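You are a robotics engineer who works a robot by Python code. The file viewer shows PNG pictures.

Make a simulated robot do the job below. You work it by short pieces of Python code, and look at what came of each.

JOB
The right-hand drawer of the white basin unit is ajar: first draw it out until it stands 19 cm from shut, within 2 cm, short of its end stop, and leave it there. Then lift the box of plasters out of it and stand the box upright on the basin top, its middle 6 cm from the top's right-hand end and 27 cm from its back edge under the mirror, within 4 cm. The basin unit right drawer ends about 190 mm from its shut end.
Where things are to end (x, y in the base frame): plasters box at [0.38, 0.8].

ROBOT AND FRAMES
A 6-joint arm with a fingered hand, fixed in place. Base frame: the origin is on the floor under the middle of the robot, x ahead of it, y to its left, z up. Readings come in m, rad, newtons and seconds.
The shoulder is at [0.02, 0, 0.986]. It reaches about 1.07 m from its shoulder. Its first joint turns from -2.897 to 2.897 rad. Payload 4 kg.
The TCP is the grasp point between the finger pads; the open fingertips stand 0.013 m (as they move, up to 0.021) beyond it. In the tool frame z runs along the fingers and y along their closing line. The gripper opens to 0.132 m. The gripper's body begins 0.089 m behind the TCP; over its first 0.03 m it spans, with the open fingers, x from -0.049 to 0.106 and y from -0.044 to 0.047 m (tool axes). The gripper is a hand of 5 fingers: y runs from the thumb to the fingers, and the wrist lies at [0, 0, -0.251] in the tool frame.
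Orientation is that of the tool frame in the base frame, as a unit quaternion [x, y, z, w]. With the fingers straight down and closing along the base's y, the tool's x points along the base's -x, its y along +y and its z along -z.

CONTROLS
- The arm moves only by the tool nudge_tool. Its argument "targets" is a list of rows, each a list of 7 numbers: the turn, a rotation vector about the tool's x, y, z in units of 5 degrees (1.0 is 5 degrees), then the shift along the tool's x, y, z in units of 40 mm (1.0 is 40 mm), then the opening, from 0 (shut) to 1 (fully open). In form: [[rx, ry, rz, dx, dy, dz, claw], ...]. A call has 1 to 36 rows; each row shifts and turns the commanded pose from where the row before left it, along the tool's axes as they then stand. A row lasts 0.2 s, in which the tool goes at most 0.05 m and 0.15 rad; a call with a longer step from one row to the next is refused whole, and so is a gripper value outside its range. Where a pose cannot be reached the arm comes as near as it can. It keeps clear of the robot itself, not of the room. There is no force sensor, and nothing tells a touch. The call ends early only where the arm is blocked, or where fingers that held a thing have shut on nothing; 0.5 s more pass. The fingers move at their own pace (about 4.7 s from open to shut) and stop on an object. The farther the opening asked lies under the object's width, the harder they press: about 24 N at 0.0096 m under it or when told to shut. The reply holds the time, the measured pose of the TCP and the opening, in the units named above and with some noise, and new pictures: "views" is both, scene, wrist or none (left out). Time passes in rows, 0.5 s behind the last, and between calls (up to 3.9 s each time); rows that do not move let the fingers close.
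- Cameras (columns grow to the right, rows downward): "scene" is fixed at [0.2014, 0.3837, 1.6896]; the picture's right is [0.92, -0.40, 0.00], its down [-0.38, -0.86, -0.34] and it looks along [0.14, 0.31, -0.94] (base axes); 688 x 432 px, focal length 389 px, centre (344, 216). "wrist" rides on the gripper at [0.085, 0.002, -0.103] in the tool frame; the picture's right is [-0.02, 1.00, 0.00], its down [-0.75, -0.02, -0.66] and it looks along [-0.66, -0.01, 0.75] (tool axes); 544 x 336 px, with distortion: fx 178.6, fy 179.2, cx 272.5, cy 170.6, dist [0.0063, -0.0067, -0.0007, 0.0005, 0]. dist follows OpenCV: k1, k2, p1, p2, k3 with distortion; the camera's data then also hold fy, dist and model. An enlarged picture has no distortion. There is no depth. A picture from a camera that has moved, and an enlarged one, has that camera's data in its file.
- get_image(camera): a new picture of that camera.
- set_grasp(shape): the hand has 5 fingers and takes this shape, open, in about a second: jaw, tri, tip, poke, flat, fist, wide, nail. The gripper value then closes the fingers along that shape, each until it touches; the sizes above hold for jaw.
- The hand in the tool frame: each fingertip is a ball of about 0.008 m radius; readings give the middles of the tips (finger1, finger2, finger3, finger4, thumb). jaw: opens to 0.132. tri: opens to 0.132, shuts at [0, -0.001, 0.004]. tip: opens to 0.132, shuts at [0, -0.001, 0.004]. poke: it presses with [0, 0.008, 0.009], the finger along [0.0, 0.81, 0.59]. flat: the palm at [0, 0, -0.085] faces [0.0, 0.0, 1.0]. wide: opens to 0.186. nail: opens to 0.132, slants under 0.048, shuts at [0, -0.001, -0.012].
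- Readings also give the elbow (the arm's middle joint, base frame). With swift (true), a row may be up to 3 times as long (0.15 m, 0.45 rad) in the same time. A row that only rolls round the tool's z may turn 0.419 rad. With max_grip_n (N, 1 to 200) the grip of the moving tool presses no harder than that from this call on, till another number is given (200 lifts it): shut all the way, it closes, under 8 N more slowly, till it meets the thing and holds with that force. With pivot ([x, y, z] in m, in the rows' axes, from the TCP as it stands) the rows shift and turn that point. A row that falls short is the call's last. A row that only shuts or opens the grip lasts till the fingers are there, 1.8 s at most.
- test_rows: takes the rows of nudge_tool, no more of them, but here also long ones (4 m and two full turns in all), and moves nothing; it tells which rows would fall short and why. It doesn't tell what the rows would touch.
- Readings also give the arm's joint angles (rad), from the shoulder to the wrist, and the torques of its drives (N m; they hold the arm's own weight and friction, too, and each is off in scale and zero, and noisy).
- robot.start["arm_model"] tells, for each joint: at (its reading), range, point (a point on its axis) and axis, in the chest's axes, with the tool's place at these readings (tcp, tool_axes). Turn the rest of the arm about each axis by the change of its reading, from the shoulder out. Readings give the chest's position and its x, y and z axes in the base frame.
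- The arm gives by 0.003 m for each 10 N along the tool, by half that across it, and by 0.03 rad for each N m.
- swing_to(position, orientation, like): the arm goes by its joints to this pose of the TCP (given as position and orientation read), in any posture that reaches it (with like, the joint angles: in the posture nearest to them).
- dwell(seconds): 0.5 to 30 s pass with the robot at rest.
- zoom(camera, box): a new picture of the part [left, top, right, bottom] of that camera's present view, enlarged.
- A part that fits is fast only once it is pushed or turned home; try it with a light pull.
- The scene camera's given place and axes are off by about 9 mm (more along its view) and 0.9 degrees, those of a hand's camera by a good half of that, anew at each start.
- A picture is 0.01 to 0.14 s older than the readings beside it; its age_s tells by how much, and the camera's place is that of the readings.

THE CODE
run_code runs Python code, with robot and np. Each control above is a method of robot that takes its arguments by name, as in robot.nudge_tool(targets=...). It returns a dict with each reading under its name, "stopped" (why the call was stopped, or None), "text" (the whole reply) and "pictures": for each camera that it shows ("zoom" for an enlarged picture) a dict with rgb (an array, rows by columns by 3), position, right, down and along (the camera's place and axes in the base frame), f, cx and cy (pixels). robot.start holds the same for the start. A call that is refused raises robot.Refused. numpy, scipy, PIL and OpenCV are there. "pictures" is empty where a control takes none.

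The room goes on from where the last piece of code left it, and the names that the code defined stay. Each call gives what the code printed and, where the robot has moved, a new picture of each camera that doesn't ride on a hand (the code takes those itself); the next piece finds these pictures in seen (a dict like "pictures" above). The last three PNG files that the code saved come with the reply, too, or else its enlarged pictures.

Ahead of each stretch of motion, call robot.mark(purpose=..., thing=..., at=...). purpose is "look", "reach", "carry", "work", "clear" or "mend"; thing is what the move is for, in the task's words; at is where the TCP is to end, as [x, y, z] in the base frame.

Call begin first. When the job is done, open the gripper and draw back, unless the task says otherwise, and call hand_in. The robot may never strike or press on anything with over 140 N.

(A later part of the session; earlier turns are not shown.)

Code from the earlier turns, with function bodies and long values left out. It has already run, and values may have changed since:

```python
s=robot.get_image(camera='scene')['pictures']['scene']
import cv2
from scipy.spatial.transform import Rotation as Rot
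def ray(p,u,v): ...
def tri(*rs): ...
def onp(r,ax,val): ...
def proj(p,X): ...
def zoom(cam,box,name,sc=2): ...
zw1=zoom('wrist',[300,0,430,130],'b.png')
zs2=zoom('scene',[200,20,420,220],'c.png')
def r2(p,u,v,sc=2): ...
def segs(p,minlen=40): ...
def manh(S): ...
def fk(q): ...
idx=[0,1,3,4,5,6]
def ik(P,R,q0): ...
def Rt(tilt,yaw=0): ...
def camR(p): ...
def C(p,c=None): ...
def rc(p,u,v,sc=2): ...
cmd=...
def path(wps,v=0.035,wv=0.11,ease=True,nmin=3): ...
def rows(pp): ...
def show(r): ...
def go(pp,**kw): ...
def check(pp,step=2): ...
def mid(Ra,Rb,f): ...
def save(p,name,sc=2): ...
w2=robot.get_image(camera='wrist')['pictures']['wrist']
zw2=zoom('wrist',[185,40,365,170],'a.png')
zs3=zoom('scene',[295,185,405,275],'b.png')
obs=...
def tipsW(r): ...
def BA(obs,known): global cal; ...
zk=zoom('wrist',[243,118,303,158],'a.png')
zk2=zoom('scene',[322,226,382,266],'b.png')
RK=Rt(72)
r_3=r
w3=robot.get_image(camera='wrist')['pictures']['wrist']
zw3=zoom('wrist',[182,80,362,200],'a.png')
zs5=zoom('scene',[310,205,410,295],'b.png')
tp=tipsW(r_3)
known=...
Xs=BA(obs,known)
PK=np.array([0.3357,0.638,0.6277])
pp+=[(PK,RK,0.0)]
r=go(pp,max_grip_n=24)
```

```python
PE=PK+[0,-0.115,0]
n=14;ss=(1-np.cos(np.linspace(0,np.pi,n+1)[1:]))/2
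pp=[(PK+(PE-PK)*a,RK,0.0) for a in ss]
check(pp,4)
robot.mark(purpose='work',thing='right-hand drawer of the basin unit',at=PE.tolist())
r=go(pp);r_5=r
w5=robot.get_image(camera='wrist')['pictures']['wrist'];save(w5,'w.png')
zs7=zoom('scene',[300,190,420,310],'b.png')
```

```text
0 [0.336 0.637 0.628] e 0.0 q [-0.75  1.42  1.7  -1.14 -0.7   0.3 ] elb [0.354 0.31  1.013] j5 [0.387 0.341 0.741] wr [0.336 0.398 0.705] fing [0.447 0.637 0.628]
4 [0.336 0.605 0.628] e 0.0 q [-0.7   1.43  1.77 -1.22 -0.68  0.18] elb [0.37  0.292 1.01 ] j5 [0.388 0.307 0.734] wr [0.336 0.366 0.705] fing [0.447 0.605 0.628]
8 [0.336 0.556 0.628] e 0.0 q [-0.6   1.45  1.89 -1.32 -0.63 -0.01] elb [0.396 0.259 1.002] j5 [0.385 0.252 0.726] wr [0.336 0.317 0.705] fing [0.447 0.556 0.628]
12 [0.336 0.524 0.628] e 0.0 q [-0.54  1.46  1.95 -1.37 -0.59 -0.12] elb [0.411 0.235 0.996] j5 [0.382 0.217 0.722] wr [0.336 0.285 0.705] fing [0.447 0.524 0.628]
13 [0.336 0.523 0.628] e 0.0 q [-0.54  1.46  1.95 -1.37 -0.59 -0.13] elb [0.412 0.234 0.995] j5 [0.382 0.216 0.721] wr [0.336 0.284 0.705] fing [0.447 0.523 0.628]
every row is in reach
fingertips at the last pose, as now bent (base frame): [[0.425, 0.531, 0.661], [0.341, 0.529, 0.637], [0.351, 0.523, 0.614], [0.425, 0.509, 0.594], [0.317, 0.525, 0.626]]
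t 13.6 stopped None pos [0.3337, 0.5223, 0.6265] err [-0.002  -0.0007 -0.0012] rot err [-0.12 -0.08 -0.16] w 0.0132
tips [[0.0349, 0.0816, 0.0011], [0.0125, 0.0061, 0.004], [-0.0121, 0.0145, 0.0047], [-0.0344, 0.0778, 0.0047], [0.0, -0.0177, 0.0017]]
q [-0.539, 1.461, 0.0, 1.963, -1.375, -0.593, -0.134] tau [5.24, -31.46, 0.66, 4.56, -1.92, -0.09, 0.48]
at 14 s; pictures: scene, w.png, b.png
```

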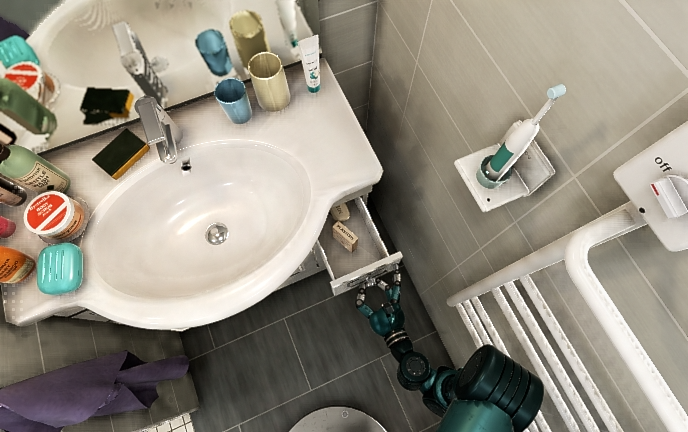

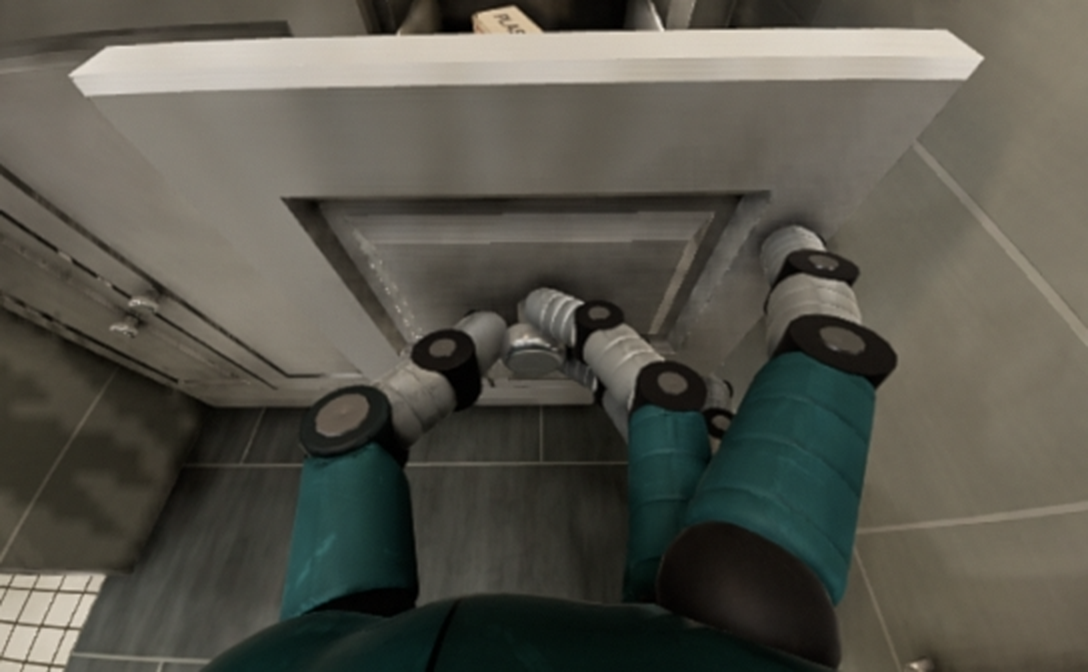

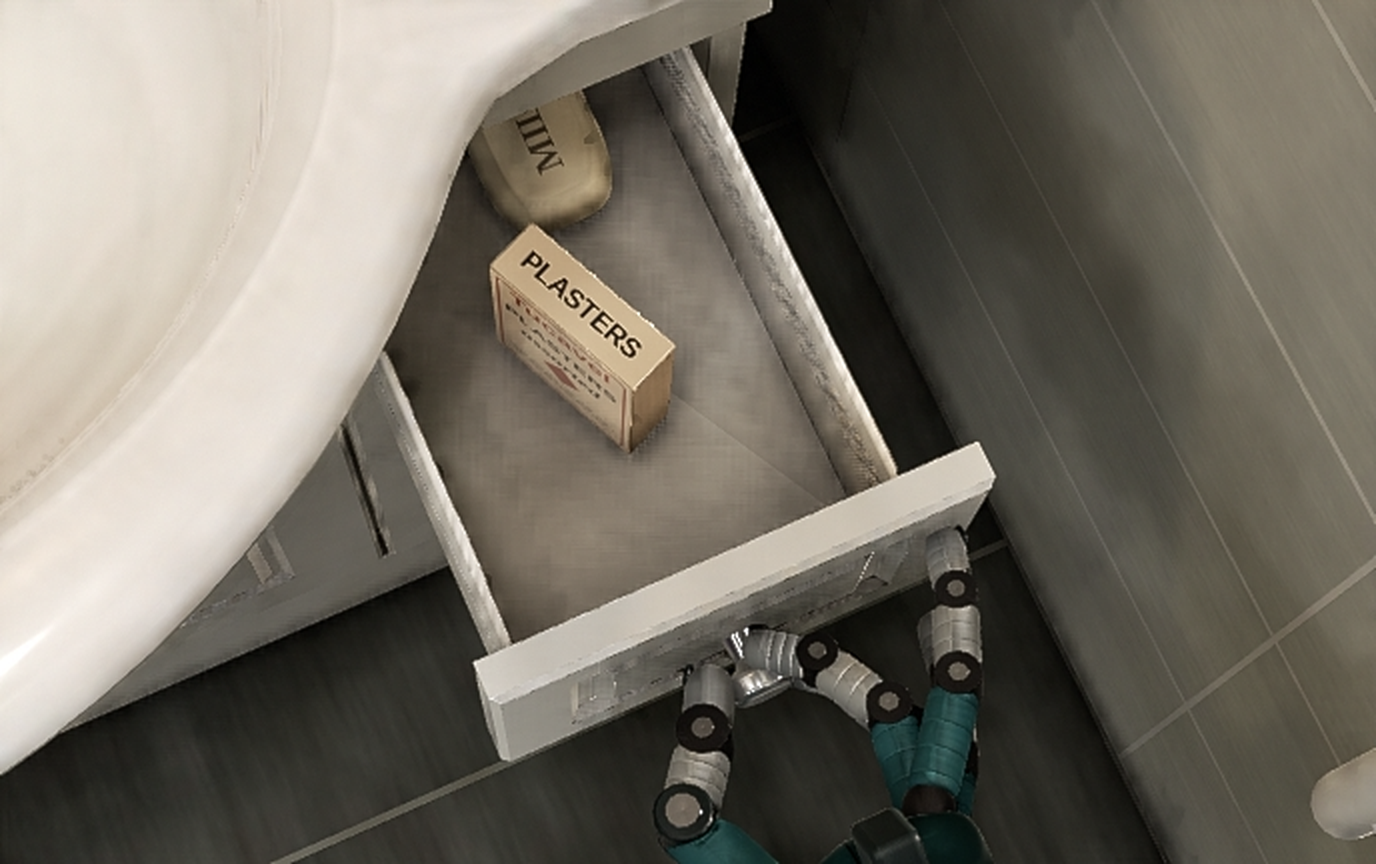

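```python
obs['ftir2']=[(zs7,977,442),(w5,946,29)]
obs['ftor2']=[(zs7,996,480),(w5,984,59)]
obs['ftil2']=[(zs7,473,663),(w5,107,47)]
obs['ftol2']=[(zs7,490,700),(w5,68,76)]
obs['tile1'].append((w5,541,462))
obs['Bfl']=[(zs7,490,266),(w5,472,15)]
obs['Bfr']=[(zs7,532,223),(w5,513,5)]
obs['nbr']=[(zw2,150,83),(w5,291,37)]
Xs=BA(obs,known)
print('moved',Xs['ftir']-Xs['ftir2'],Xs['ftol']-Xs['ftol2'], onp(rc(zs3,988,270),2,.709)-onp(rc(zs7,977,442),2,.709))
for zz in (.66,.67):
    B=np.array([onp(rc(zs7,*p),2,zz) for p in [(490,266),(532,223),(676,346),(634,391)]]);print(B,B.mean(0),np.linalg.norm(B-np.roll(B,1,0),axis=1))
    d=B[0]+B[1]-B[2]-B[3];print('yaw',np.degrees(np.arctan2(-d[0],d[1])))
    print('bottom',tri(rc(zs7,629,453),(B[3],np.array([0,0,1.]))),tri(rc(zs7,497,339),(B[0],np.array([0,0,1.]))))
print('soap',[onp(rc(zs7,*p),2,.585) for p in [(540,228),(610,190),(480,170)]])
print('side L',tri(rc(zs7,500,648),(np.array([0,.556,0]),np.array([1.,0,0]))),onp(rc(zs7,500,650),1,.556),onp(rc(zs7,893,477),1,.556),onp(rc(zs7,846,497),1,.57))
print('rim',[onp(rc(zs7,*p),2,.86).round(3).tolist() for p in [(690,0),(580,45),(495,100),(465,150),(430,250),(385,350),(290,500),(150,655),(0,775)]])
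```

```text
{'S': array([-0.0106, -0.0027, -0.001 , -0.0011, -0.006 , -0.0108]), 'W': array([ 0.0058,  0.0025, -0.0093,  0.0041, -0.0037, -0.0018])} [0.0015 0.0017 0.0021 0.0019 0.0018 0.0051 0.0012 0.0012 0.0013 0.0007
 0.0006 0.0014] 36.0643505969888
ftir [0.4335 0.6718 0.7087] [0.0009 0.001  0.0015] [0.6, 0.6, 0.3, 0.7]
ftor [0.4337 0.6578 0.7085] [0.0008 0.0009 0.0015] [0.3, 0.7, 0.4, 0.3]
fbr [0.4322 0.6556 0.5548] [0.0039 0.0046 0.016 ] [0.2, 1.2, 0.3]
fbl [0.2375 0.6572 0.5491] [0.0013 0.0018 0.0056] [0.3, 0.2]
ftol [0.2348 0.6573 0.7091] [0.0011 0.0009 0.0014] [0.4, 0.2, 0.4]
apron [0.4356 0.7386 0.7123] [0.0013 0.002  0.0029] [0.2, 0.5, 0.2]
knob [0.3339 0.6346 0.6263] [0.0007 0.0011 0.0017] [0.4, 0.3, 0.5, 0.1]
boxt1 [0.3319 0.7503 0.6677] [0.0009 0.0023 0.0035] [0.6, 1.1, 0.4]
boxt2 [0.3537 0.7599 0.6686] [0.0011 0.0044 0.0058] [0.7, 0.2]
ptl [0.2647 0.6546 0.6787] [0.0009 0.0009 0.0015] [0.5, 0.4, 0.2, 0.2]
ptr [0.4032 0.6543 0.6789] [0.0008 0.0009 0.0016] [0.8, 0.4, 0.2, 0.2]
pbl [0.2648 0.6537 0.587 ] [0.0011 0.0018 0.0055] [0.3, 1.1, 0.3]
pbr [0.4046 0.656  0.5806] [0.0029 0.0043 0.014 ] [0.9, 0.7, 0.3]
cab [0.4347 0.7355 0.0143] [0.0099 0.0165 0.0763] [0.7, 0.5, 1.3, 2.6]
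doorpbl [0.2661 0.7305 0.1471] [0.0014 0.0046 0.0177] [1.1, 1.8, 1.0, 1.7]
doorbl [0.2351 0.7333 0.1121] [0.0017 0.0041 0.0166] [0.2, 0.6, 0.4, 0.6]
tile1 [0.323  0.6158 0.    ] [0.002  0.0022 0.002 ] [3.1, 0.8, 4.3, 1.0, 0.6]
tile3 [0.0177 0.3119 0.    ] [0.0041 0.004  0.002 ] [1.1, 1.7]
tile4 [ 0.322   0.3076 -0.    ] [0.0046 0.0047 0.002 ] [2.9, 1.8]
ftil [0.2346 0.6714 0.7091] [0.0012 0.0012 0.0016] [0.1, 0.0]
kface [0.3339 0.6293 0.6259] [0.0007 0.0007 0.0014] [0.2, 0.2, 0.6]
dknob [0.2769 0.7094 0.3591] [0.0016 0.0032 0.0094] [0.2, 0.1]
ftir2 [0.4337 0.5553 0.7091] [0.0012 0.0013 0.0014] [0.3, 0.2]
ftor2 [0.4334 0.5402 0.7089] [0.0012 0.0012 0.0014] [0.1, 0.0]
ftil2 [0.2342 0.5554 0.7089] [0.0013 0.0012 0.0014] [0.1, 0.1]
ftol2 [0.2346 0.5409 0.709 ] [0.0013 0.0012 0.0014] [0.1, 0.0]
Bfl [0.3012 0.7007 0.6693] [0.0012 0.0016 0.0019] [0.3, 0.5]
Bfr [0.3229 0.7099 0.6704] [0.0012 0.0016 0.002 ] [0.2, 0.4]
nbr [0.1899 0.8038 0.6288] [0.0025 0.0042 0.0042] [0.6, 45.1]
[array([ 0.0007, -0.0018, -0.0002]), array([-0.    , -0.003 , -0.0006]), array([-0.0003, -0.0028, -0.0006]), array([-0.0002, -0.0021, -0.0005]), array([-0.    , -0.0016, -0.0004]), array([-0.0002,  0.0001, -0.    ]), array([ 0.0002, -0.0018, -0.0013]), array([-0.0006, -0.0018, -0.0011]), array([ 0.0002, -0.0004, -0.0003])]
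moved [-0.0002  0.1164 -0.0003] [0.0002 0.1164 0.0001] [0.0006 0.116  0.    ]
[[0.3024 0.7036 0.66  ]
 [0.3244 0.7132 0.66  ]
 [0.3554 0.6448 0.66  ]
 [0.3333 0.635  0.66  ]] [0.3289 0.6741 0.66  ] [0.0752 0.0241 0.0751 0.0243]
yaw 24.32201984980126
bottom (array([0.3331, 0.635 , 0.5608]), [0.00014200843545383494, 0.0001420084354538322]) (array([0.3023, 0.7036, 0.5579]), [6.399634967869693e-05, 6.399634967870568e-05])
[[0.3014 0.7005 0.67  ]
 [0.3232 0.7101 0.67  ]
 [0.354  0.6424 0.67  ]
 [0.332  0.6326 0.67  ]] [0.3276 0.6714 0.67  ] [0.0745 0.0238 0.0744 0.024 ]
yaw 24.322019849801336
bottom (array([0.3319, 0.6326, 0.5717]), [0.00014064530255883723, 0.00014064530255892781]) (array([0.3013, 0.7005, 0.5688]), [6.338205145675963e-05, 6.338205145672419e-05])
soap [array([0.3355, 0.7334, 0.585 ]), array([0.3693, 0.737 , 0.585 ]), array([0.3225, 0.7673, 0.585 ])]
side L (array([0.2754, 0.6152, 0.0102]), [0.06011610896268381, 0.060116108962683615]) [0.2448 0.556  0.707 ] [0.3997 0.556  0.7098] [0.3955 0.57   0.6292]
rim [[0.378, 0.7, 0.86], [0.339, 0.7, 0.86], [0.306, 0.693, 0.86], [0.291, 0.682, 0.86], [0.268, 0.655, 0.86], [0.242, 0.63, 0.86], [0.197, 0.598, 0.86], [0.141, 0.571, 0.86], [0.088, 0.555, 0.86]]
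at 14 s; pictures: none, as the robot has not moved
```

```python
del obs['nbr']
import io,contextlib
with contextlib.redirect_stdout(io.StringIO()): Xs=BA(obs,known)
def line_y(*rs):
    A=[];b=[]
    for o,d in rs:
        n=np.array([d[2],-d[0]]);n/=np.linalg.norm(n);A.append(n);b.append(n@o[[0,2]])
    x=np.linalg.lstsq(np.array(A),np.array(b),rcond=None)[0];return x,np.array(A)@x-b
print('R outer top',line_y(rc(zs3,885,312),rc(zs7,896,475),rc(zw2,775,275),rc(zw1,500,398),rc(w5,663,28)))
print('R inner top',line_y(rc(zs3,871,315),rc(zs7,884,478),rc(zw2,764,275),rc(zw1,500,390)))
print('R inner bot',line_y(rc(zs3,815,337),rc(zs7,846,497),rc(zw2,704,275),rc(zw1,500,349),rc(w5,625,28)))
print('L outer top',line_y(rc(zs7,489,652),rc(zw2,271,280),rc(w5,396,33)))
print('L inner top',line_y(rc(zs7,503,646),rc(zw2,287,280)))
print('L inner bot',onp(rc(zw2,347,280),2,.57),onp(rc(zs7,511,643),2,.57))
print('bowl/apron',[onp(rc(w2,*p),1,.738).round(3).tolist() for p in [(383,0),(350,45),(290,98),(735,0)]])
print('apron seen',[onp(rc(zw1,*p),1,.738).round(3).tolist() for p in [(710,40),(757,125),(768,187),(748,285),(646,530)]])
print('rim corner',tri(rc(zw1,768,187),rc(zs3,526,178)),tri(rc(zw1,748,285),rc(zs3,636,105)),tri(rc(zw1,757,125),rc(zs3,492,235)),tri(rc(zw1,639,568),rc(zs2,985,700)))
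print('top right edge',line_y(rc(zw1,900,641),rc(zs2,900,440)))
print('back edge',onp(rc(zs2,750,165),1,1.07),onp(rc(zs2,75,398),1,1.07))
zs8=zoom('scene',[325,190,405,280],'a.png')
zw5=zoom('wrist',[170,0,390,70],'b.png')
zs9=zoom('scene',[290,110,400,215],'c.png')
```

```text
R outer top (array([0.4137, 0.6518]), array([-0.    , -0.001 ,  0.0002,  0.001 , -0.0001]))
R inner top (array([0.4036, 0.6786]), array([ 0.0006, -0.0009, -0.0004,  0.0008]))
R inner bot (array([0.3914, 0.6491]), array([ 0.0004,  0.0004, -0.0005, -0.0004,  0.    ]))
L outer top (array([0.244 , 0.6488]), array([-0.0008,  0.0012, -0.0005]))
L inner top (array([0.2492, 0.6438]), array([-0., -0.]))
L inner bot [0.2531 0.7593 0.57  ] [0.256  0.5802 0.57  ]
bowl/apron [[0.25, 0.738, 0.778], [0.219, 0.738, 0.754], [0.157, 0.738, 0.718], [0.435, 0.738, 0.774]]
apron seen [[0.27, 0.738, 0.714], [0.294, 0.738, 0.768], [0.311, 0.738, 0.79], [0.34, 0.738, 0.801], [0.434, 0.738, 0.799]]
rim corner (array([0.3058, 0.6923, 0.8654]), [9.784780567589369e-05, 9.784780567582345e-05]) (array([0.3342, 0.6984, 0.866 ]), [0.003407568999881458, 0.003407568999881391]) (array([0.2918, 0.6811, 0.8676]), [0.00073943623754741, 0.0007394362375472168]) (array([0.4245, 0.6999, 0.8649]), [0.0011054517562665692, 0.0011054517562666588])
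top right edge (array([0.4448, 0.885 ]), array([-0., -0.]))
back edge [0.4428 1.07   0.8799] [0.0268 1.07   0.8847]
at 14 s; pictures: a.png, b.png, c.png
```

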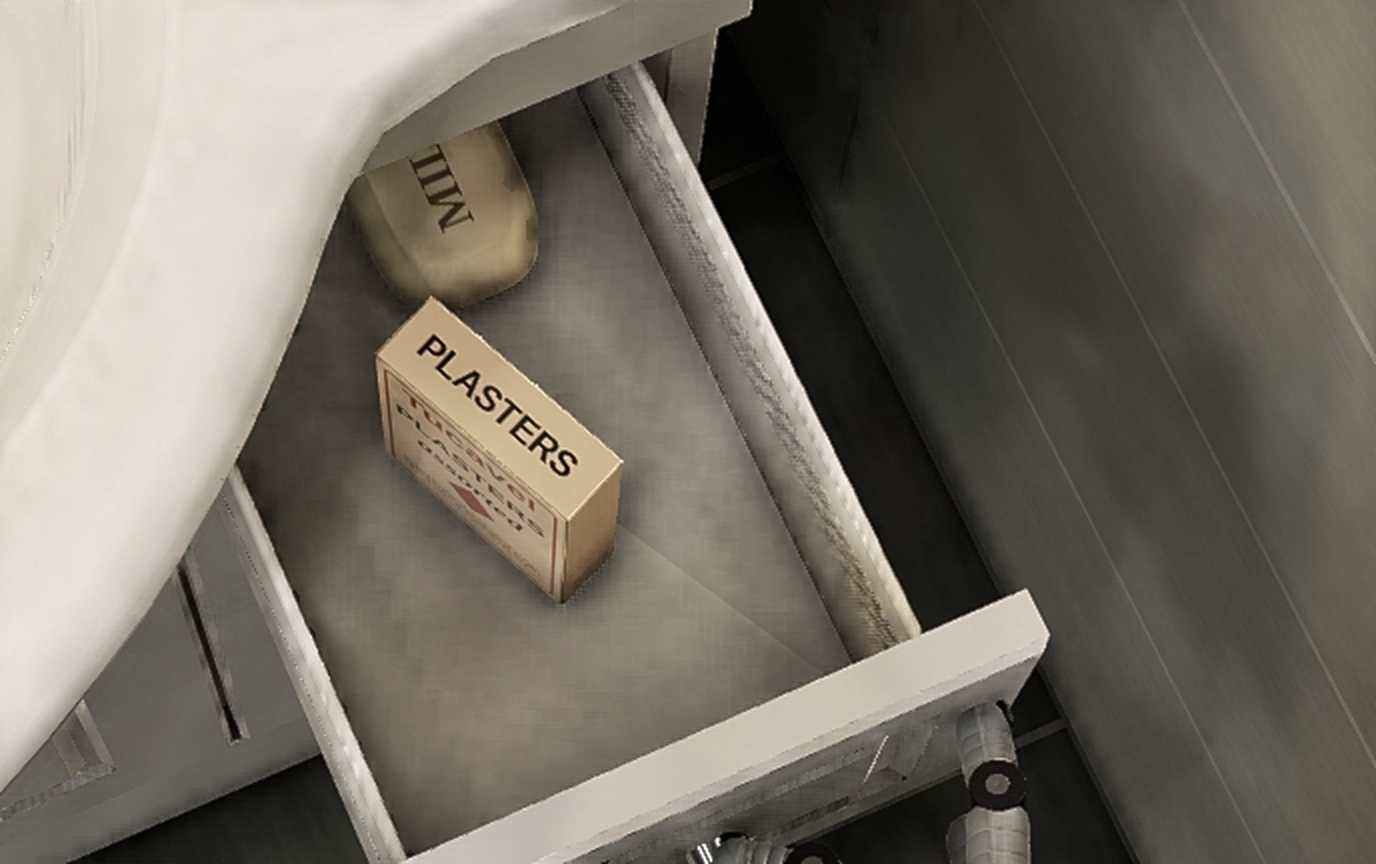

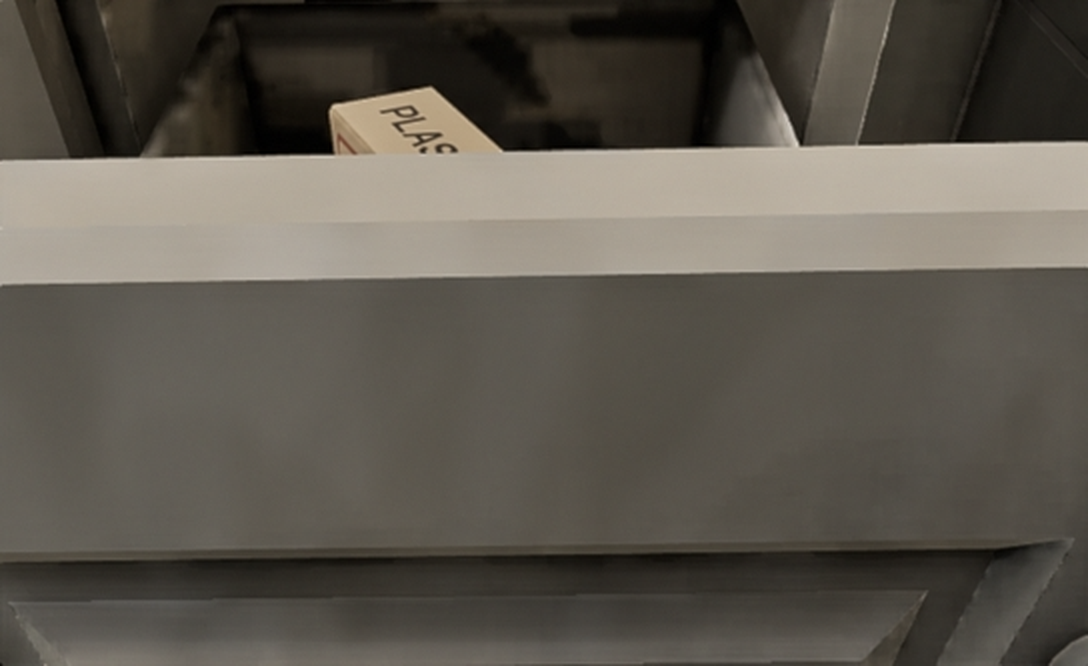

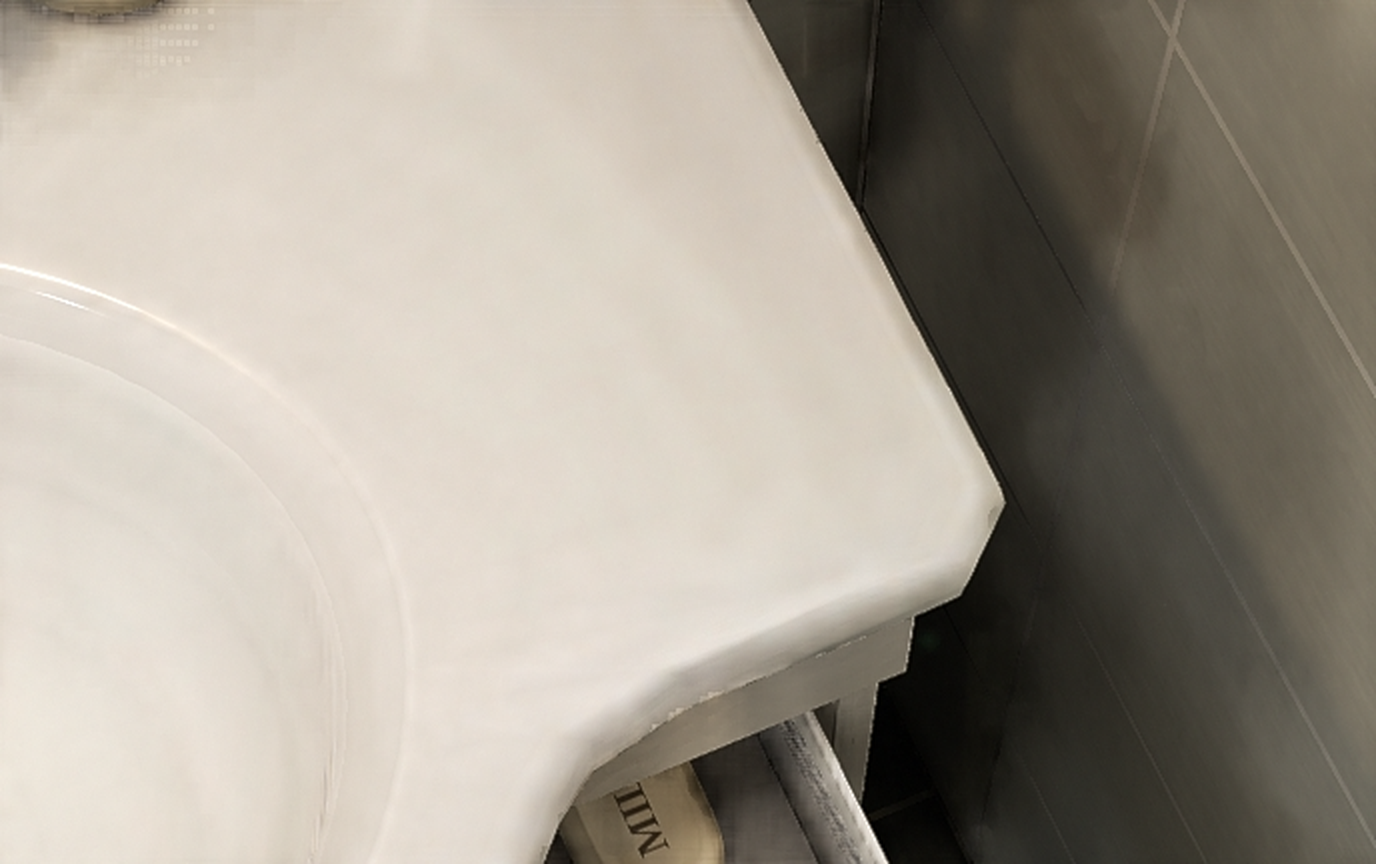

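```python
def sdbox(P,lo,hi):
    c=(np.array(lo)+hi)/2;h=(np.array(hi)-lo)/2;q=np.abs(P-c)-h
    return np.linalg.norm(np.maximum(q,0),axis=1)+np.minimum(q.max(1),0)
def sdcap(P,a,b,r):
    a=np.array(a);b=np.array(b);t=np.clip((P-a)@(b-a)/((b-a)@(b-a)),0,1);return np.linalg.norm(P-a-t[:,None]*(b-a),axis=1)-r
poly=np.array([[.445,1.07],[.445,.72],[.425,.699],[.334,.698],[.306,.692],[.291,.681],[.268,.653],[.242,.628],[.197,.597],[.141,.57],[.088,.554],[0,.545],[0,1.07]],np.float32)*1000
def sdtop(P):
    d=-np.array([cv2.pointPolygonTest(poly,(float(p[0]*1000),float(p[1]*1000)),True) for p in P])/1000;dz=np.abs(P[:,2]-.8625)-.0225
    q=np.c_[d,dz];return np.linalg.norm(np.maximum(q,0),axis=1)+np.minimum(q.max(1),0)
def sdell(P):
    r=np.array([.31,.24,.19]);p=P-[.01,.81,.87];k0=np.linalg.norm(p/r,axis=1);k1=np.linalg.norm(p/r/r,axis=1);return np.maximum(k0*(k0-1)/k1,P[:,2]-.87)
BC=np.array([.3276,.6714,.62]);BY=24.3;RB=Rot.from_euler('z',BY,degrees=True).as_matrix();hB=RB[:,1]
OB={'front':lambda P:sdbox(P,[.234,.538,.55],[.434,.5555,.709]),'knob':lambda P:sdbox(P,[.3215,.513,.6135],[.3465,.526,.6385]),
'wallR':lambda P:sdbox(P,[.405,.55,.56],[.414,.85,.653]),'wallL':lambda P:sdbox(P,[.244,.55,.56],[.253,.85,.653]),
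'apron':lambda P:sdbox(P,[-.4,.738,.712],[.436,1.07,.86]),'top':sdtop,'bowl':sdell,
'rad':lambda P:sdbox(P,[.512,-.15,.55],[.59,.402,1.6]),'rail':lambda P:np.minimum(sdcap(P,[.445,-.1,1.31],[.445,.38,1.31],.012),sdcap(P,[.445,.385,1.31],[.53,.385,1.31],.012)),
'shelf':lambda P:sdbox(P,[.495,.48,1.08],[.59,.59,1.35]),'wall':lambda P:.588-P[:,0],
'cups':lambda P:sdbox(P,[.2,.94,.88],[.44,1.07,1.04]),'mirror':lambda P:1.06-P[:,1],
'box':lambda P:sdbox((P-BC)@RB,[-.012,-.0375,-.05],[.012,.0375,.05])}
def chain(pts,rs,n=4):
    out=[]
    for i in range(len(pts)-1):
        for t in np.linspace(0,1,n): out.append([*(np.array(pts[i])*(1-t)+np.array(pts[i+1])*t),rs[i]*(1-t)+rs[i+1]*t])
    return out
def hand(g):
    yt=g*.066+.008;I=lambda v:np.interp(yt,[.006,.033,.074],v);S=[]
    for x in (.035,.012,-.012,-.035):
        S+=chain([[x,yt,.005],[x,I([.024,.049,.079]),I([-.004,-.007,-.014])],[x,I([.041,.059,.072]),I([-.029,-.035,-.042])],[x,.035,-.085]],[.008,.0095,.0105,.012])
    S+=chain([[0,-yt-.002,.003],[0,-I([.02,.042,.078]),-.011],[0,-I([.042,.056,.072]),-.04],[0,-.03,-.085]],[.01,.012,.014,.014])
    for x in (-.031,0,.031):
        for y in (-.025,.027):
            for z in (-.105,-.135): S.append([x,y,z,.023])
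    S+=chain([[.05,0,-.115],[.092,0,-.11]],[.01,.019])
    S+=chain([[0,0,-.15],[0,0,-.251]],[.04,.04])
    return np.array(S)
def arm(q):
    _,_,p,a=fk(q)
    return np.array(chain([p[1],p[3]],[.05,.045],8)+chain([p[3]-a[3]*.025,p[3]+a[3]*.025],[.056,.056])+chain([p[3],p[4]],[.04,.04],8)+chain([p[4],p[4]-a[4]*.04],[.045,.045])+chain([p[5]-a[5]*.015,p[5]+a[5]*.015],[.044,.044]))
def clear(p,R,g,q,held=None,skip=()):
    H=hand(g);H[:,:3]=H[:,:3]@R.T+p;S=np.vstack([H,arm(q)])
    if held is not None: S=np.vstack([S,np.c_[held@R.T+p,np.zeros(len(held))]])
    return sorted([(round(float((f(S[:,:3])-S[:,3]).min())*1000),k) for k,f in OB.items() if k not in skip])
def check2(pp,step=1,held=None,skip=(),test=True,gs=None):
    q=cmd['q']
    for i,(p,R,g) in enumerate(pp):
        q,e=ik(p,R,q)
        if i%step==0 or i==len(pp)-1: print(i,p.round(3),round(g,2),'e',round(e,4),q[idx].round(2),clear(p,R,g if gs is None else gs[i],q,held,skip)[:4])
    if test: print(robot.test_rows(targets=rows(pp))['text'])
for tl in (20,25,30,35):
  for dh in (-.002,-.012):
    P=np.r_[BC[:2],.648]+hB*dh;R=Rt(tl,BY);q,e=ik(P,R,cmd['q'])
    print(tl,dh,round(e,4),q[idx].round(2),clear(P,R,.34,q)[:6])
print('shelf',[onp(r2(C(s),*p,1),2,1.1) for p in [(455,160),(483,211),(530,193)]])
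print('cups',[onp(rc(zs2,*p),2,.882) for p in [(545,395),(705,314),(390,450)]])
print('bowl edge',[onp(rc(zs9,*p),2,.882) for p in [(170,320),(300,420),(380,520),(412,640)]],proj(C(zs9),[.38,.8,.882])*2)
```

```text
20 -0.002 0.0 [-1.01  1.15  1.32 -0.32  0.46  0.76] [(2, 'wallR'), (5, 'apron'), (10, 'box'), (18, 'bowl'), (27, 'wallL'), (29, 'front')]
20 -0.012 0.0 [-0.99  1.14  1.34 -0.32  0.44  0.74] [(-1, 'wallR'), (10, 'box'), (14, 'apron'), (22, 'front'), (25, 'bowl'), (31, 'wallL')]
25 -0.002 0.0 [-0.97  1.15  1.36 -0.4   0.37  0.74] [(0, 'wallR'), (10, 'box'), (16, 'apron'), (20, 'front'), (24, 'bowl'), (28, 'wallL')]
25 -0.012 0.0 [-0.96  1.14  1.38 -0.4   0.36  0.72] [(-3, 'wallR'), (10, 'box'), (13, 'front'), (25, 'apron'), (31, 'bowl'), (32, 'wallL')]
30 -0.002 0.0 [-0.94  1.16  1.39 -0.47  0.28  0.72] [(-2, 'wallR'), (10, 'box'), (12, 'front'), (26, 'apron'), (28, 'wallL'), (32, 'bowl')]
30 -0.012 0.0 [-0.92  1.15  1.41 -0.47  0.27  0.7 ] [(-4, 'wallR'), (4, 'front'), (10, 'box'), (32, 'wallL'), (33, 'top'), (35, 'apron')]
35 -0.002 0.0 [-0.9   1.17  1.42 -0.55  0.21  0.69] [(-5, 'wallR'), (4, 'front'), (10, 'box'), (29, 'apron'), (29, 'wallL'), (32, 'top')]
35 -0.012 0.0 [-0.89  1.16  1.44 -0.55  0.2   0.67] [(-7, 'wallR'), (-5, 'front'), (10, 'box'), (32, 'wallL'), (36, 'top'), (38, 'apron')]
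shelf [array([0.5006, 0.5957, 1.1   ]), array([0.4972, 0.495 , 1.1   ]), array([0.5853, 0.4912, 1.1   ])]
cups [array([0.2726, 0.966 , 0.882 ]), array([0.377 , 0.9802, 0.882 ]), array([0.1799, 0.9672, 0.882 ])]
bowl edge [array([0.2474, 0.8631, 0.882 ]), array([0.27 , 0.818, 0.882]), array([0.2792, 0.7796, 0.882 ]), array([0.2736, 0.7418, 0.882 ])] [677.5933 332.5956]
at 14 s; pictures: none, as the robot has not moved
```

```python
for tl in (24,28):
 for yw in (16,20,24.3):
  for zz in (.650,.654):
    P=np.r_[BC[:2],zz]+hB*-.002;R=Rt(tl,yw);q,e=ik(P,R,cmd['q'])
    print(tl,yw,zz,clear(P,R,.33,q)[:5],clear(P,R,.18,q)[1:2], 'tips',((P+np.array([[x,0,.005] for x in (.035,.012,-.012,-.035)])@R.T-BC)@RB)[:,1:].round(3).tolist())
```

```text
24 16 0.65 [(5, 'box'), (5, 'wallR'), (12, 'apron'), (23, 'front'), (25, 'bowl')] [(9, 'wallR')] tips [[0.032, 0.04], [0.011, 0.03], [-0.011, 0.021], [-0.032, 0.011]]
24 16 0.654 [(5, 'box'), (7, 'wallR'), (12, 'apron'), (23, 'bowl'), (25, 'front')] [(12, 'apron')] tips [[0.032, 0.044], [0.011, 0.034], [-0.011, 0.025], [-0.032, 0.015]]
24 20 0.65 [(3, 'wallR'), (7, 'box'), (12, 'apron'), (23, 'front'), (24, 'bowl')] [(8, 'wallR')] tips [[0.032, 0.04], [0.011, 0.03], [-0.011, 0.021], [-0.032, 0.011]]
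24 20 0.654 [(5, 'wallR'), (7, 'box'), (12, 'apron'), (22, 'bowl'), (25, 'front')] [(11, 'wallR')] tips [[0.032, 0.044], [0.011, 0.034], [-0.011, 0.025], [-0.032, 0.015]]
24 24.3 0.65 [(2, 'wallR'), (10, 'box'), (14, 'apron'), (22, 'bowl'), (23, 'front')] [(7, 'wallR')] tips [[0.032, 0.04], [0.011, 0.03], [-0.011, 0.021], [-0.032, 0.011]]
24 24.3 0.654 [(4, 'wallR'), (10, 'box'), (14, 'apron'), (20, 'bowl'), (25, 'front')] [(9, 'wallR')] tips [[0.032, 0.044], [0.011, 0.034], [-0.011, 0.025], [-0.032, 0.015]]
28 16 0.65 [(4, 'wallR'), (5, 'box'), (16, 'front'), (21, 'apron'), (26, 'wallL')] [(7, 'wallR')] tips [[0.031, 0.042], [0.011, 0.031], [-0.01, 0.02], [-0.03, 0.009]]
28 16 0.654 [(5, 'box'), (5, 'wallR'), (18, 'front'), (21, 'apron'), (27, 'top')] [(10, 'wallR')] tips [[0.031, 0.046], [0.011, 0.035], [-0.01, 0.024], [-0.03, 0.013]]
28 20 0.65 [(2, 'wallR'), (8, 'box'), (16, 'front'), (22, 'apron'), (27, 'wallL')] [(6, 'wallR')] tips [[0.031, 0.042], [0.011, 0.031], [-0.01, 0.02], [-0.03, 0.009]]
28 20 0.654 [(4, 'wallR'), (8, 'box'), (18, 'front'), (22, 'apron'), (27, 'bowl')] [(8, 'wallR')] tips [[0.031, 0.046], [0.011, 0.035], [-0.01, 0.024], [-0.03, 0.013]]
28 24.3 0.65 [(1, 'wallR'), (10, 'box'), (16, 'front'), (22, 'apron'), (28, 'bowl')] [(4, 'wallR')] tips [[0.031, 0.042], [0.011, 0.031], [-0.01, 0.02], [-0.031, 0.009]]
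28 24.3 0.654 [(2, 'wallR'), (10, 'box'), (18, 'front'), (22, 'apron'), (26, 'bowl')] [(7, 'wallR')] tips [[0.031, 0.046], [0.011, 0.035], [-0.01, 0.024], [-0.031, 0.013]]
at 14 s; pictures: none, as the robot has not moved
```

```python
g_old=cmd['g'];cmd['g']=0.32
pp=[(cmd['P'].copy(),cmd['R'].copy(),0.32)]+path([([0.336,0.506,0.675],Rt(65,1),0.45),([0.340,0.535,0.775],Rt(48,8),0.65)],v=0.022,wv=0.09)
cmd['g']=g_old
check2(pp)
```

```text
0 [0.336 0.523 0.628] 0.32 e 0.0 [-0.54  1.46  1.95 -1.37 -0.59 -0.13] [(-9, 'front'), (7, 'knob'), (25, 'wallR'), (31, 'rad')]
1 [0.336 0.52  0.634] 0.34 e 0.0 [-0.53  1.44  1.98 -1.35 -0.58 -0.12] [(-6, 'front'), (8, 'knob'), (28, 'wallR'), (31, 'rad')]
2 [0.336 0.513 0.646] 0.37 e 0.0 [-0.53  1.39  2.03 -1.31 -0.57 -0.1 ] [(-1, 'front'), (11, 'knob'), (31, 'rad'), (35, 'wallR')]
3 [0.336 0.507 0.664] 0.42 e 0.0 [-0.53  1.31  2.08 -1.24 -0.56 -0.05] [(4, 'front'), (21, 'knob'), (34, 'rad'), (43, 'wallR')]
4 [0.336 0.506 0.682] 0.46 e 0.0 [-0.54  1.23  2.12 -1.16 -0.55  0.04] [(3, 'front'), (27, 'knob'), (44, 'rad'), (48, 'wallR')]
5 [0.336 0.507 0.701] 0.5 e 0.0 [-0.56  1.14  2.14 -1.06 -0.51  0.14] [(11, 'front'), (38, 'knob'), (45, 'rad'), (53, 'wallR')]
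6 [0.337 0.51  0.719] 0.54 e 0.0 [-0.58  1.05  2.14 -0.96 -0.46  0.25] [(15, 'front'), (44, 'rad'), (53, 'knob'), (58, 'wallR')]
7 [0.338 0.515 0.737] 0.58 e 0.0 [-0.61  0.97  2.12 -0.87 -0.39  0.35] [(19, 'front'), (44, 'rad'), (63, 'rail'), (66, 'wallR')]
8 [0.339 0.523 0.756] 0.61 e 0.0 [-0.64  0.9   2.09 -0.78 -0.3   0.46] [(24, 'front'), (46, 'rad'), (59, 'rail'), (76, 'wallR')]
9 [0.34  0.531 0.769] 0.64 e 0.0 [-0.67  0.86  2.06 -0.73 -0.24  0.53] [(28, 'front'), (48, 'rad'), (64, 'rail'), (85, 'wallR')]
10 [0.34  0.535 0.775] 0.65 e 0.0 [-0.68  0.84  2.05 -0.71 -0.2   0.56] [(32, 'front'), (49, 'rad'), (67, 'rail'), (89, 'wallR')]
every row is in reach
fingertips at the last pose, as now bent (base frame): [[0.417, 0.57, 0.799], [0.344, 0.546, 0.781], [0.355, 0.532, 0.762], [0.419, 0.525, 0.745], [0.321, 0.533, 0.773]]
at 14 s; pictures: scene
```

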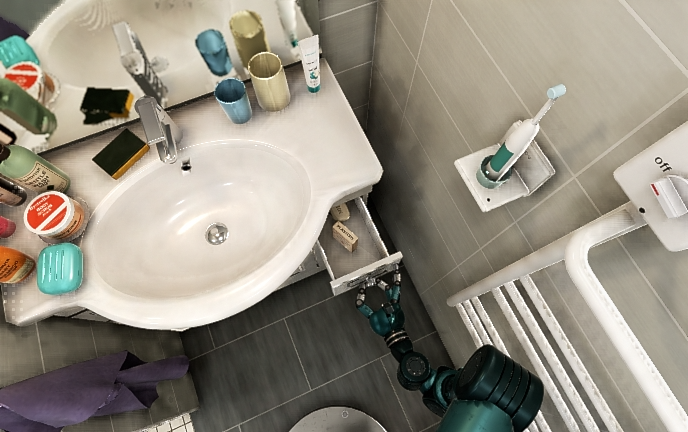

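```python
g_old=cmd['g'];cmd['g']=0.32
pp=[(cmd['P'].copy(),cmd['R'].copy(),0.32)]+path([([0.335,0.502,0.662],Rt(66,0),0.42),([0.340,0.535,0.78],Rt(48,8),0.65)],v=0.022,wv=0.09)
cmd['g']=g_old
check2(pp,test=False)
robot.mark(purpose='clear',thing='knob of the right-hand drawer',at=[0.34,0.535,0.78])
r=go(pp)
robot.mark(purpose='reach',thing='box of plasters',at=[0.328,0.67,0.653])
r=robot.set_grasp(shape='jaw');cmd['g']=1.0;show(r);r_6=r
w6=robot.get_image(camera='wrist')['pictures']['wrist'];save(w6,'w.png')
zw6=zoom('wrist',[190,25,390,165],'a.png')
zs10=zoom('scene',[300,190,420,310],'b.png')
```

```text
0 [0.336 0.523 0.628] 0.32 e 0.0 [-0.54  1.46  1.95 -1.37 -0.59 -0.13] [(-9, 'front'), (7, 'knob'), (25, 'wallR'), (31, 'rad')]
1 [0.336 0.518 0.633] 0.34 e 0.0 [-0.53  1.44  1.98 -1.35 -0.58 -0.12] [(-4, 'front'), (8, 'knob'), (29, 'wallR'), (30, 'rad')]
2 [0.335 0.508 0.645] 0.37 e 0.0 [-0.52  1.39  2.04 -1.31 -0.58 -0.11] [(4, 'front'), (12, 'knob'), (29, 'rad'), (39, 'wallR')]
3 [0.335 0.502 0.663] 0.42 e 0.0 [-0.52  1.31  2.1  -1.24 -0.58 -0.05] [(9, 'front'), (21, 'knob'), (34, 'rad'), (47, 'wallR')]
4 [0.335 0.502 0.681] 0.46 e 0.0 [-0.54  1.22  2.13 -1.14 -0.56  0.04] [(7, 'front'), (28, 'knob'), (45, 'rad'), (52, 'wallR')]
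5 [0.336 0.503 0.7  ] 0.5 e 0.0 [-0.56  1.13  2.15 -1.04 -0.53  0.15] [(14, 'front'), (39, 'knob'), (48, 'rad'), (57, 'wallR')]
6 [0.336 0.506 0.719] 0.54 e 0.0 [-0.58  1.04  2.15 -0.95 -0.47  0.25] [(17, 'front'), (46, 'rad'), (54, 'knob'), (62, 'wallR')]
7 [0.337 0.512 0.738] 0.57 e 0.0 [-0.61  0.96  2.14 -0.86 -0.39  0.36] [(23, 'front'), (46, 'rad'), (62, 'rail'), (69, 'wallR')]
8 [0.338 0.521 0.759] 0.61 e 0.0 [-0.64  0.89  2.1  -0.78 -0.3   0.46] [(27, 'front'), (47, 'rad'), (59, 'rail'), (80, 'wallR')]
9 [0.339 0.53  0.773] 0.64 e 0.0 [-0.67  0.85  2.07 -0.73 -0.23  0.53] [(32, 'front'), (49, 'rad'), (64, 'rail'), (89, 'wallR')]
10 [0.34  0.535 0.78 ] 0.65 e 0.0 [-0.68  0.83  2.05 -0.71 -0.2   0.57] [(36, 'front'), (50, 'rad'), (68, 'rail'), (94, 'wallR')]
t 17.3 stopped None pos [0.3391, 0.5343, 0.7798] err [-0.0009 -0.0007 -0.0002] rot err [ 0.18  0.14 -0.31] w 0.082
tips [[0.0355, 0.0993, -0.0098], [0.0122, 0.0507, 0.0056], [-0.0115, 0.0498, 0.0057], [-0.0352, 0.1028, -0.0124], [-0.0001, -0.0522, 0.0036]]
q [-0.677, 0.831, 0.0, 2.053, -0.71, -0.199, 0.565] tau [2.85, -30.53, 0.48, -0.16, -1.63, -0.53, 0.63]
t 18.2 stopped None pos [0.3388, 0.5342, 0.7795] err [-0.0012 -0.0008 -0.0005] rot err [ 0.18  0.14 -0.31] w 0.1318
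tips [[0.0352, 0.0745, 0.0053], [0.0118, 0.0744, 0.0055], [-0.0113, 0.0734, 0.0068], [-0.0352, 0.075, 0.0041], [0.0006, -0.0744, 0.004]]
q [-0.677, 0.831, 0.0, 2.053, -0.712, -0.201, 0.564] tau [2.78, -30.09, 0.18, 0.32, -1.58, -0.51, 0.51]
at 18 s; pictures: scene, w.png, a.png, b.png
```

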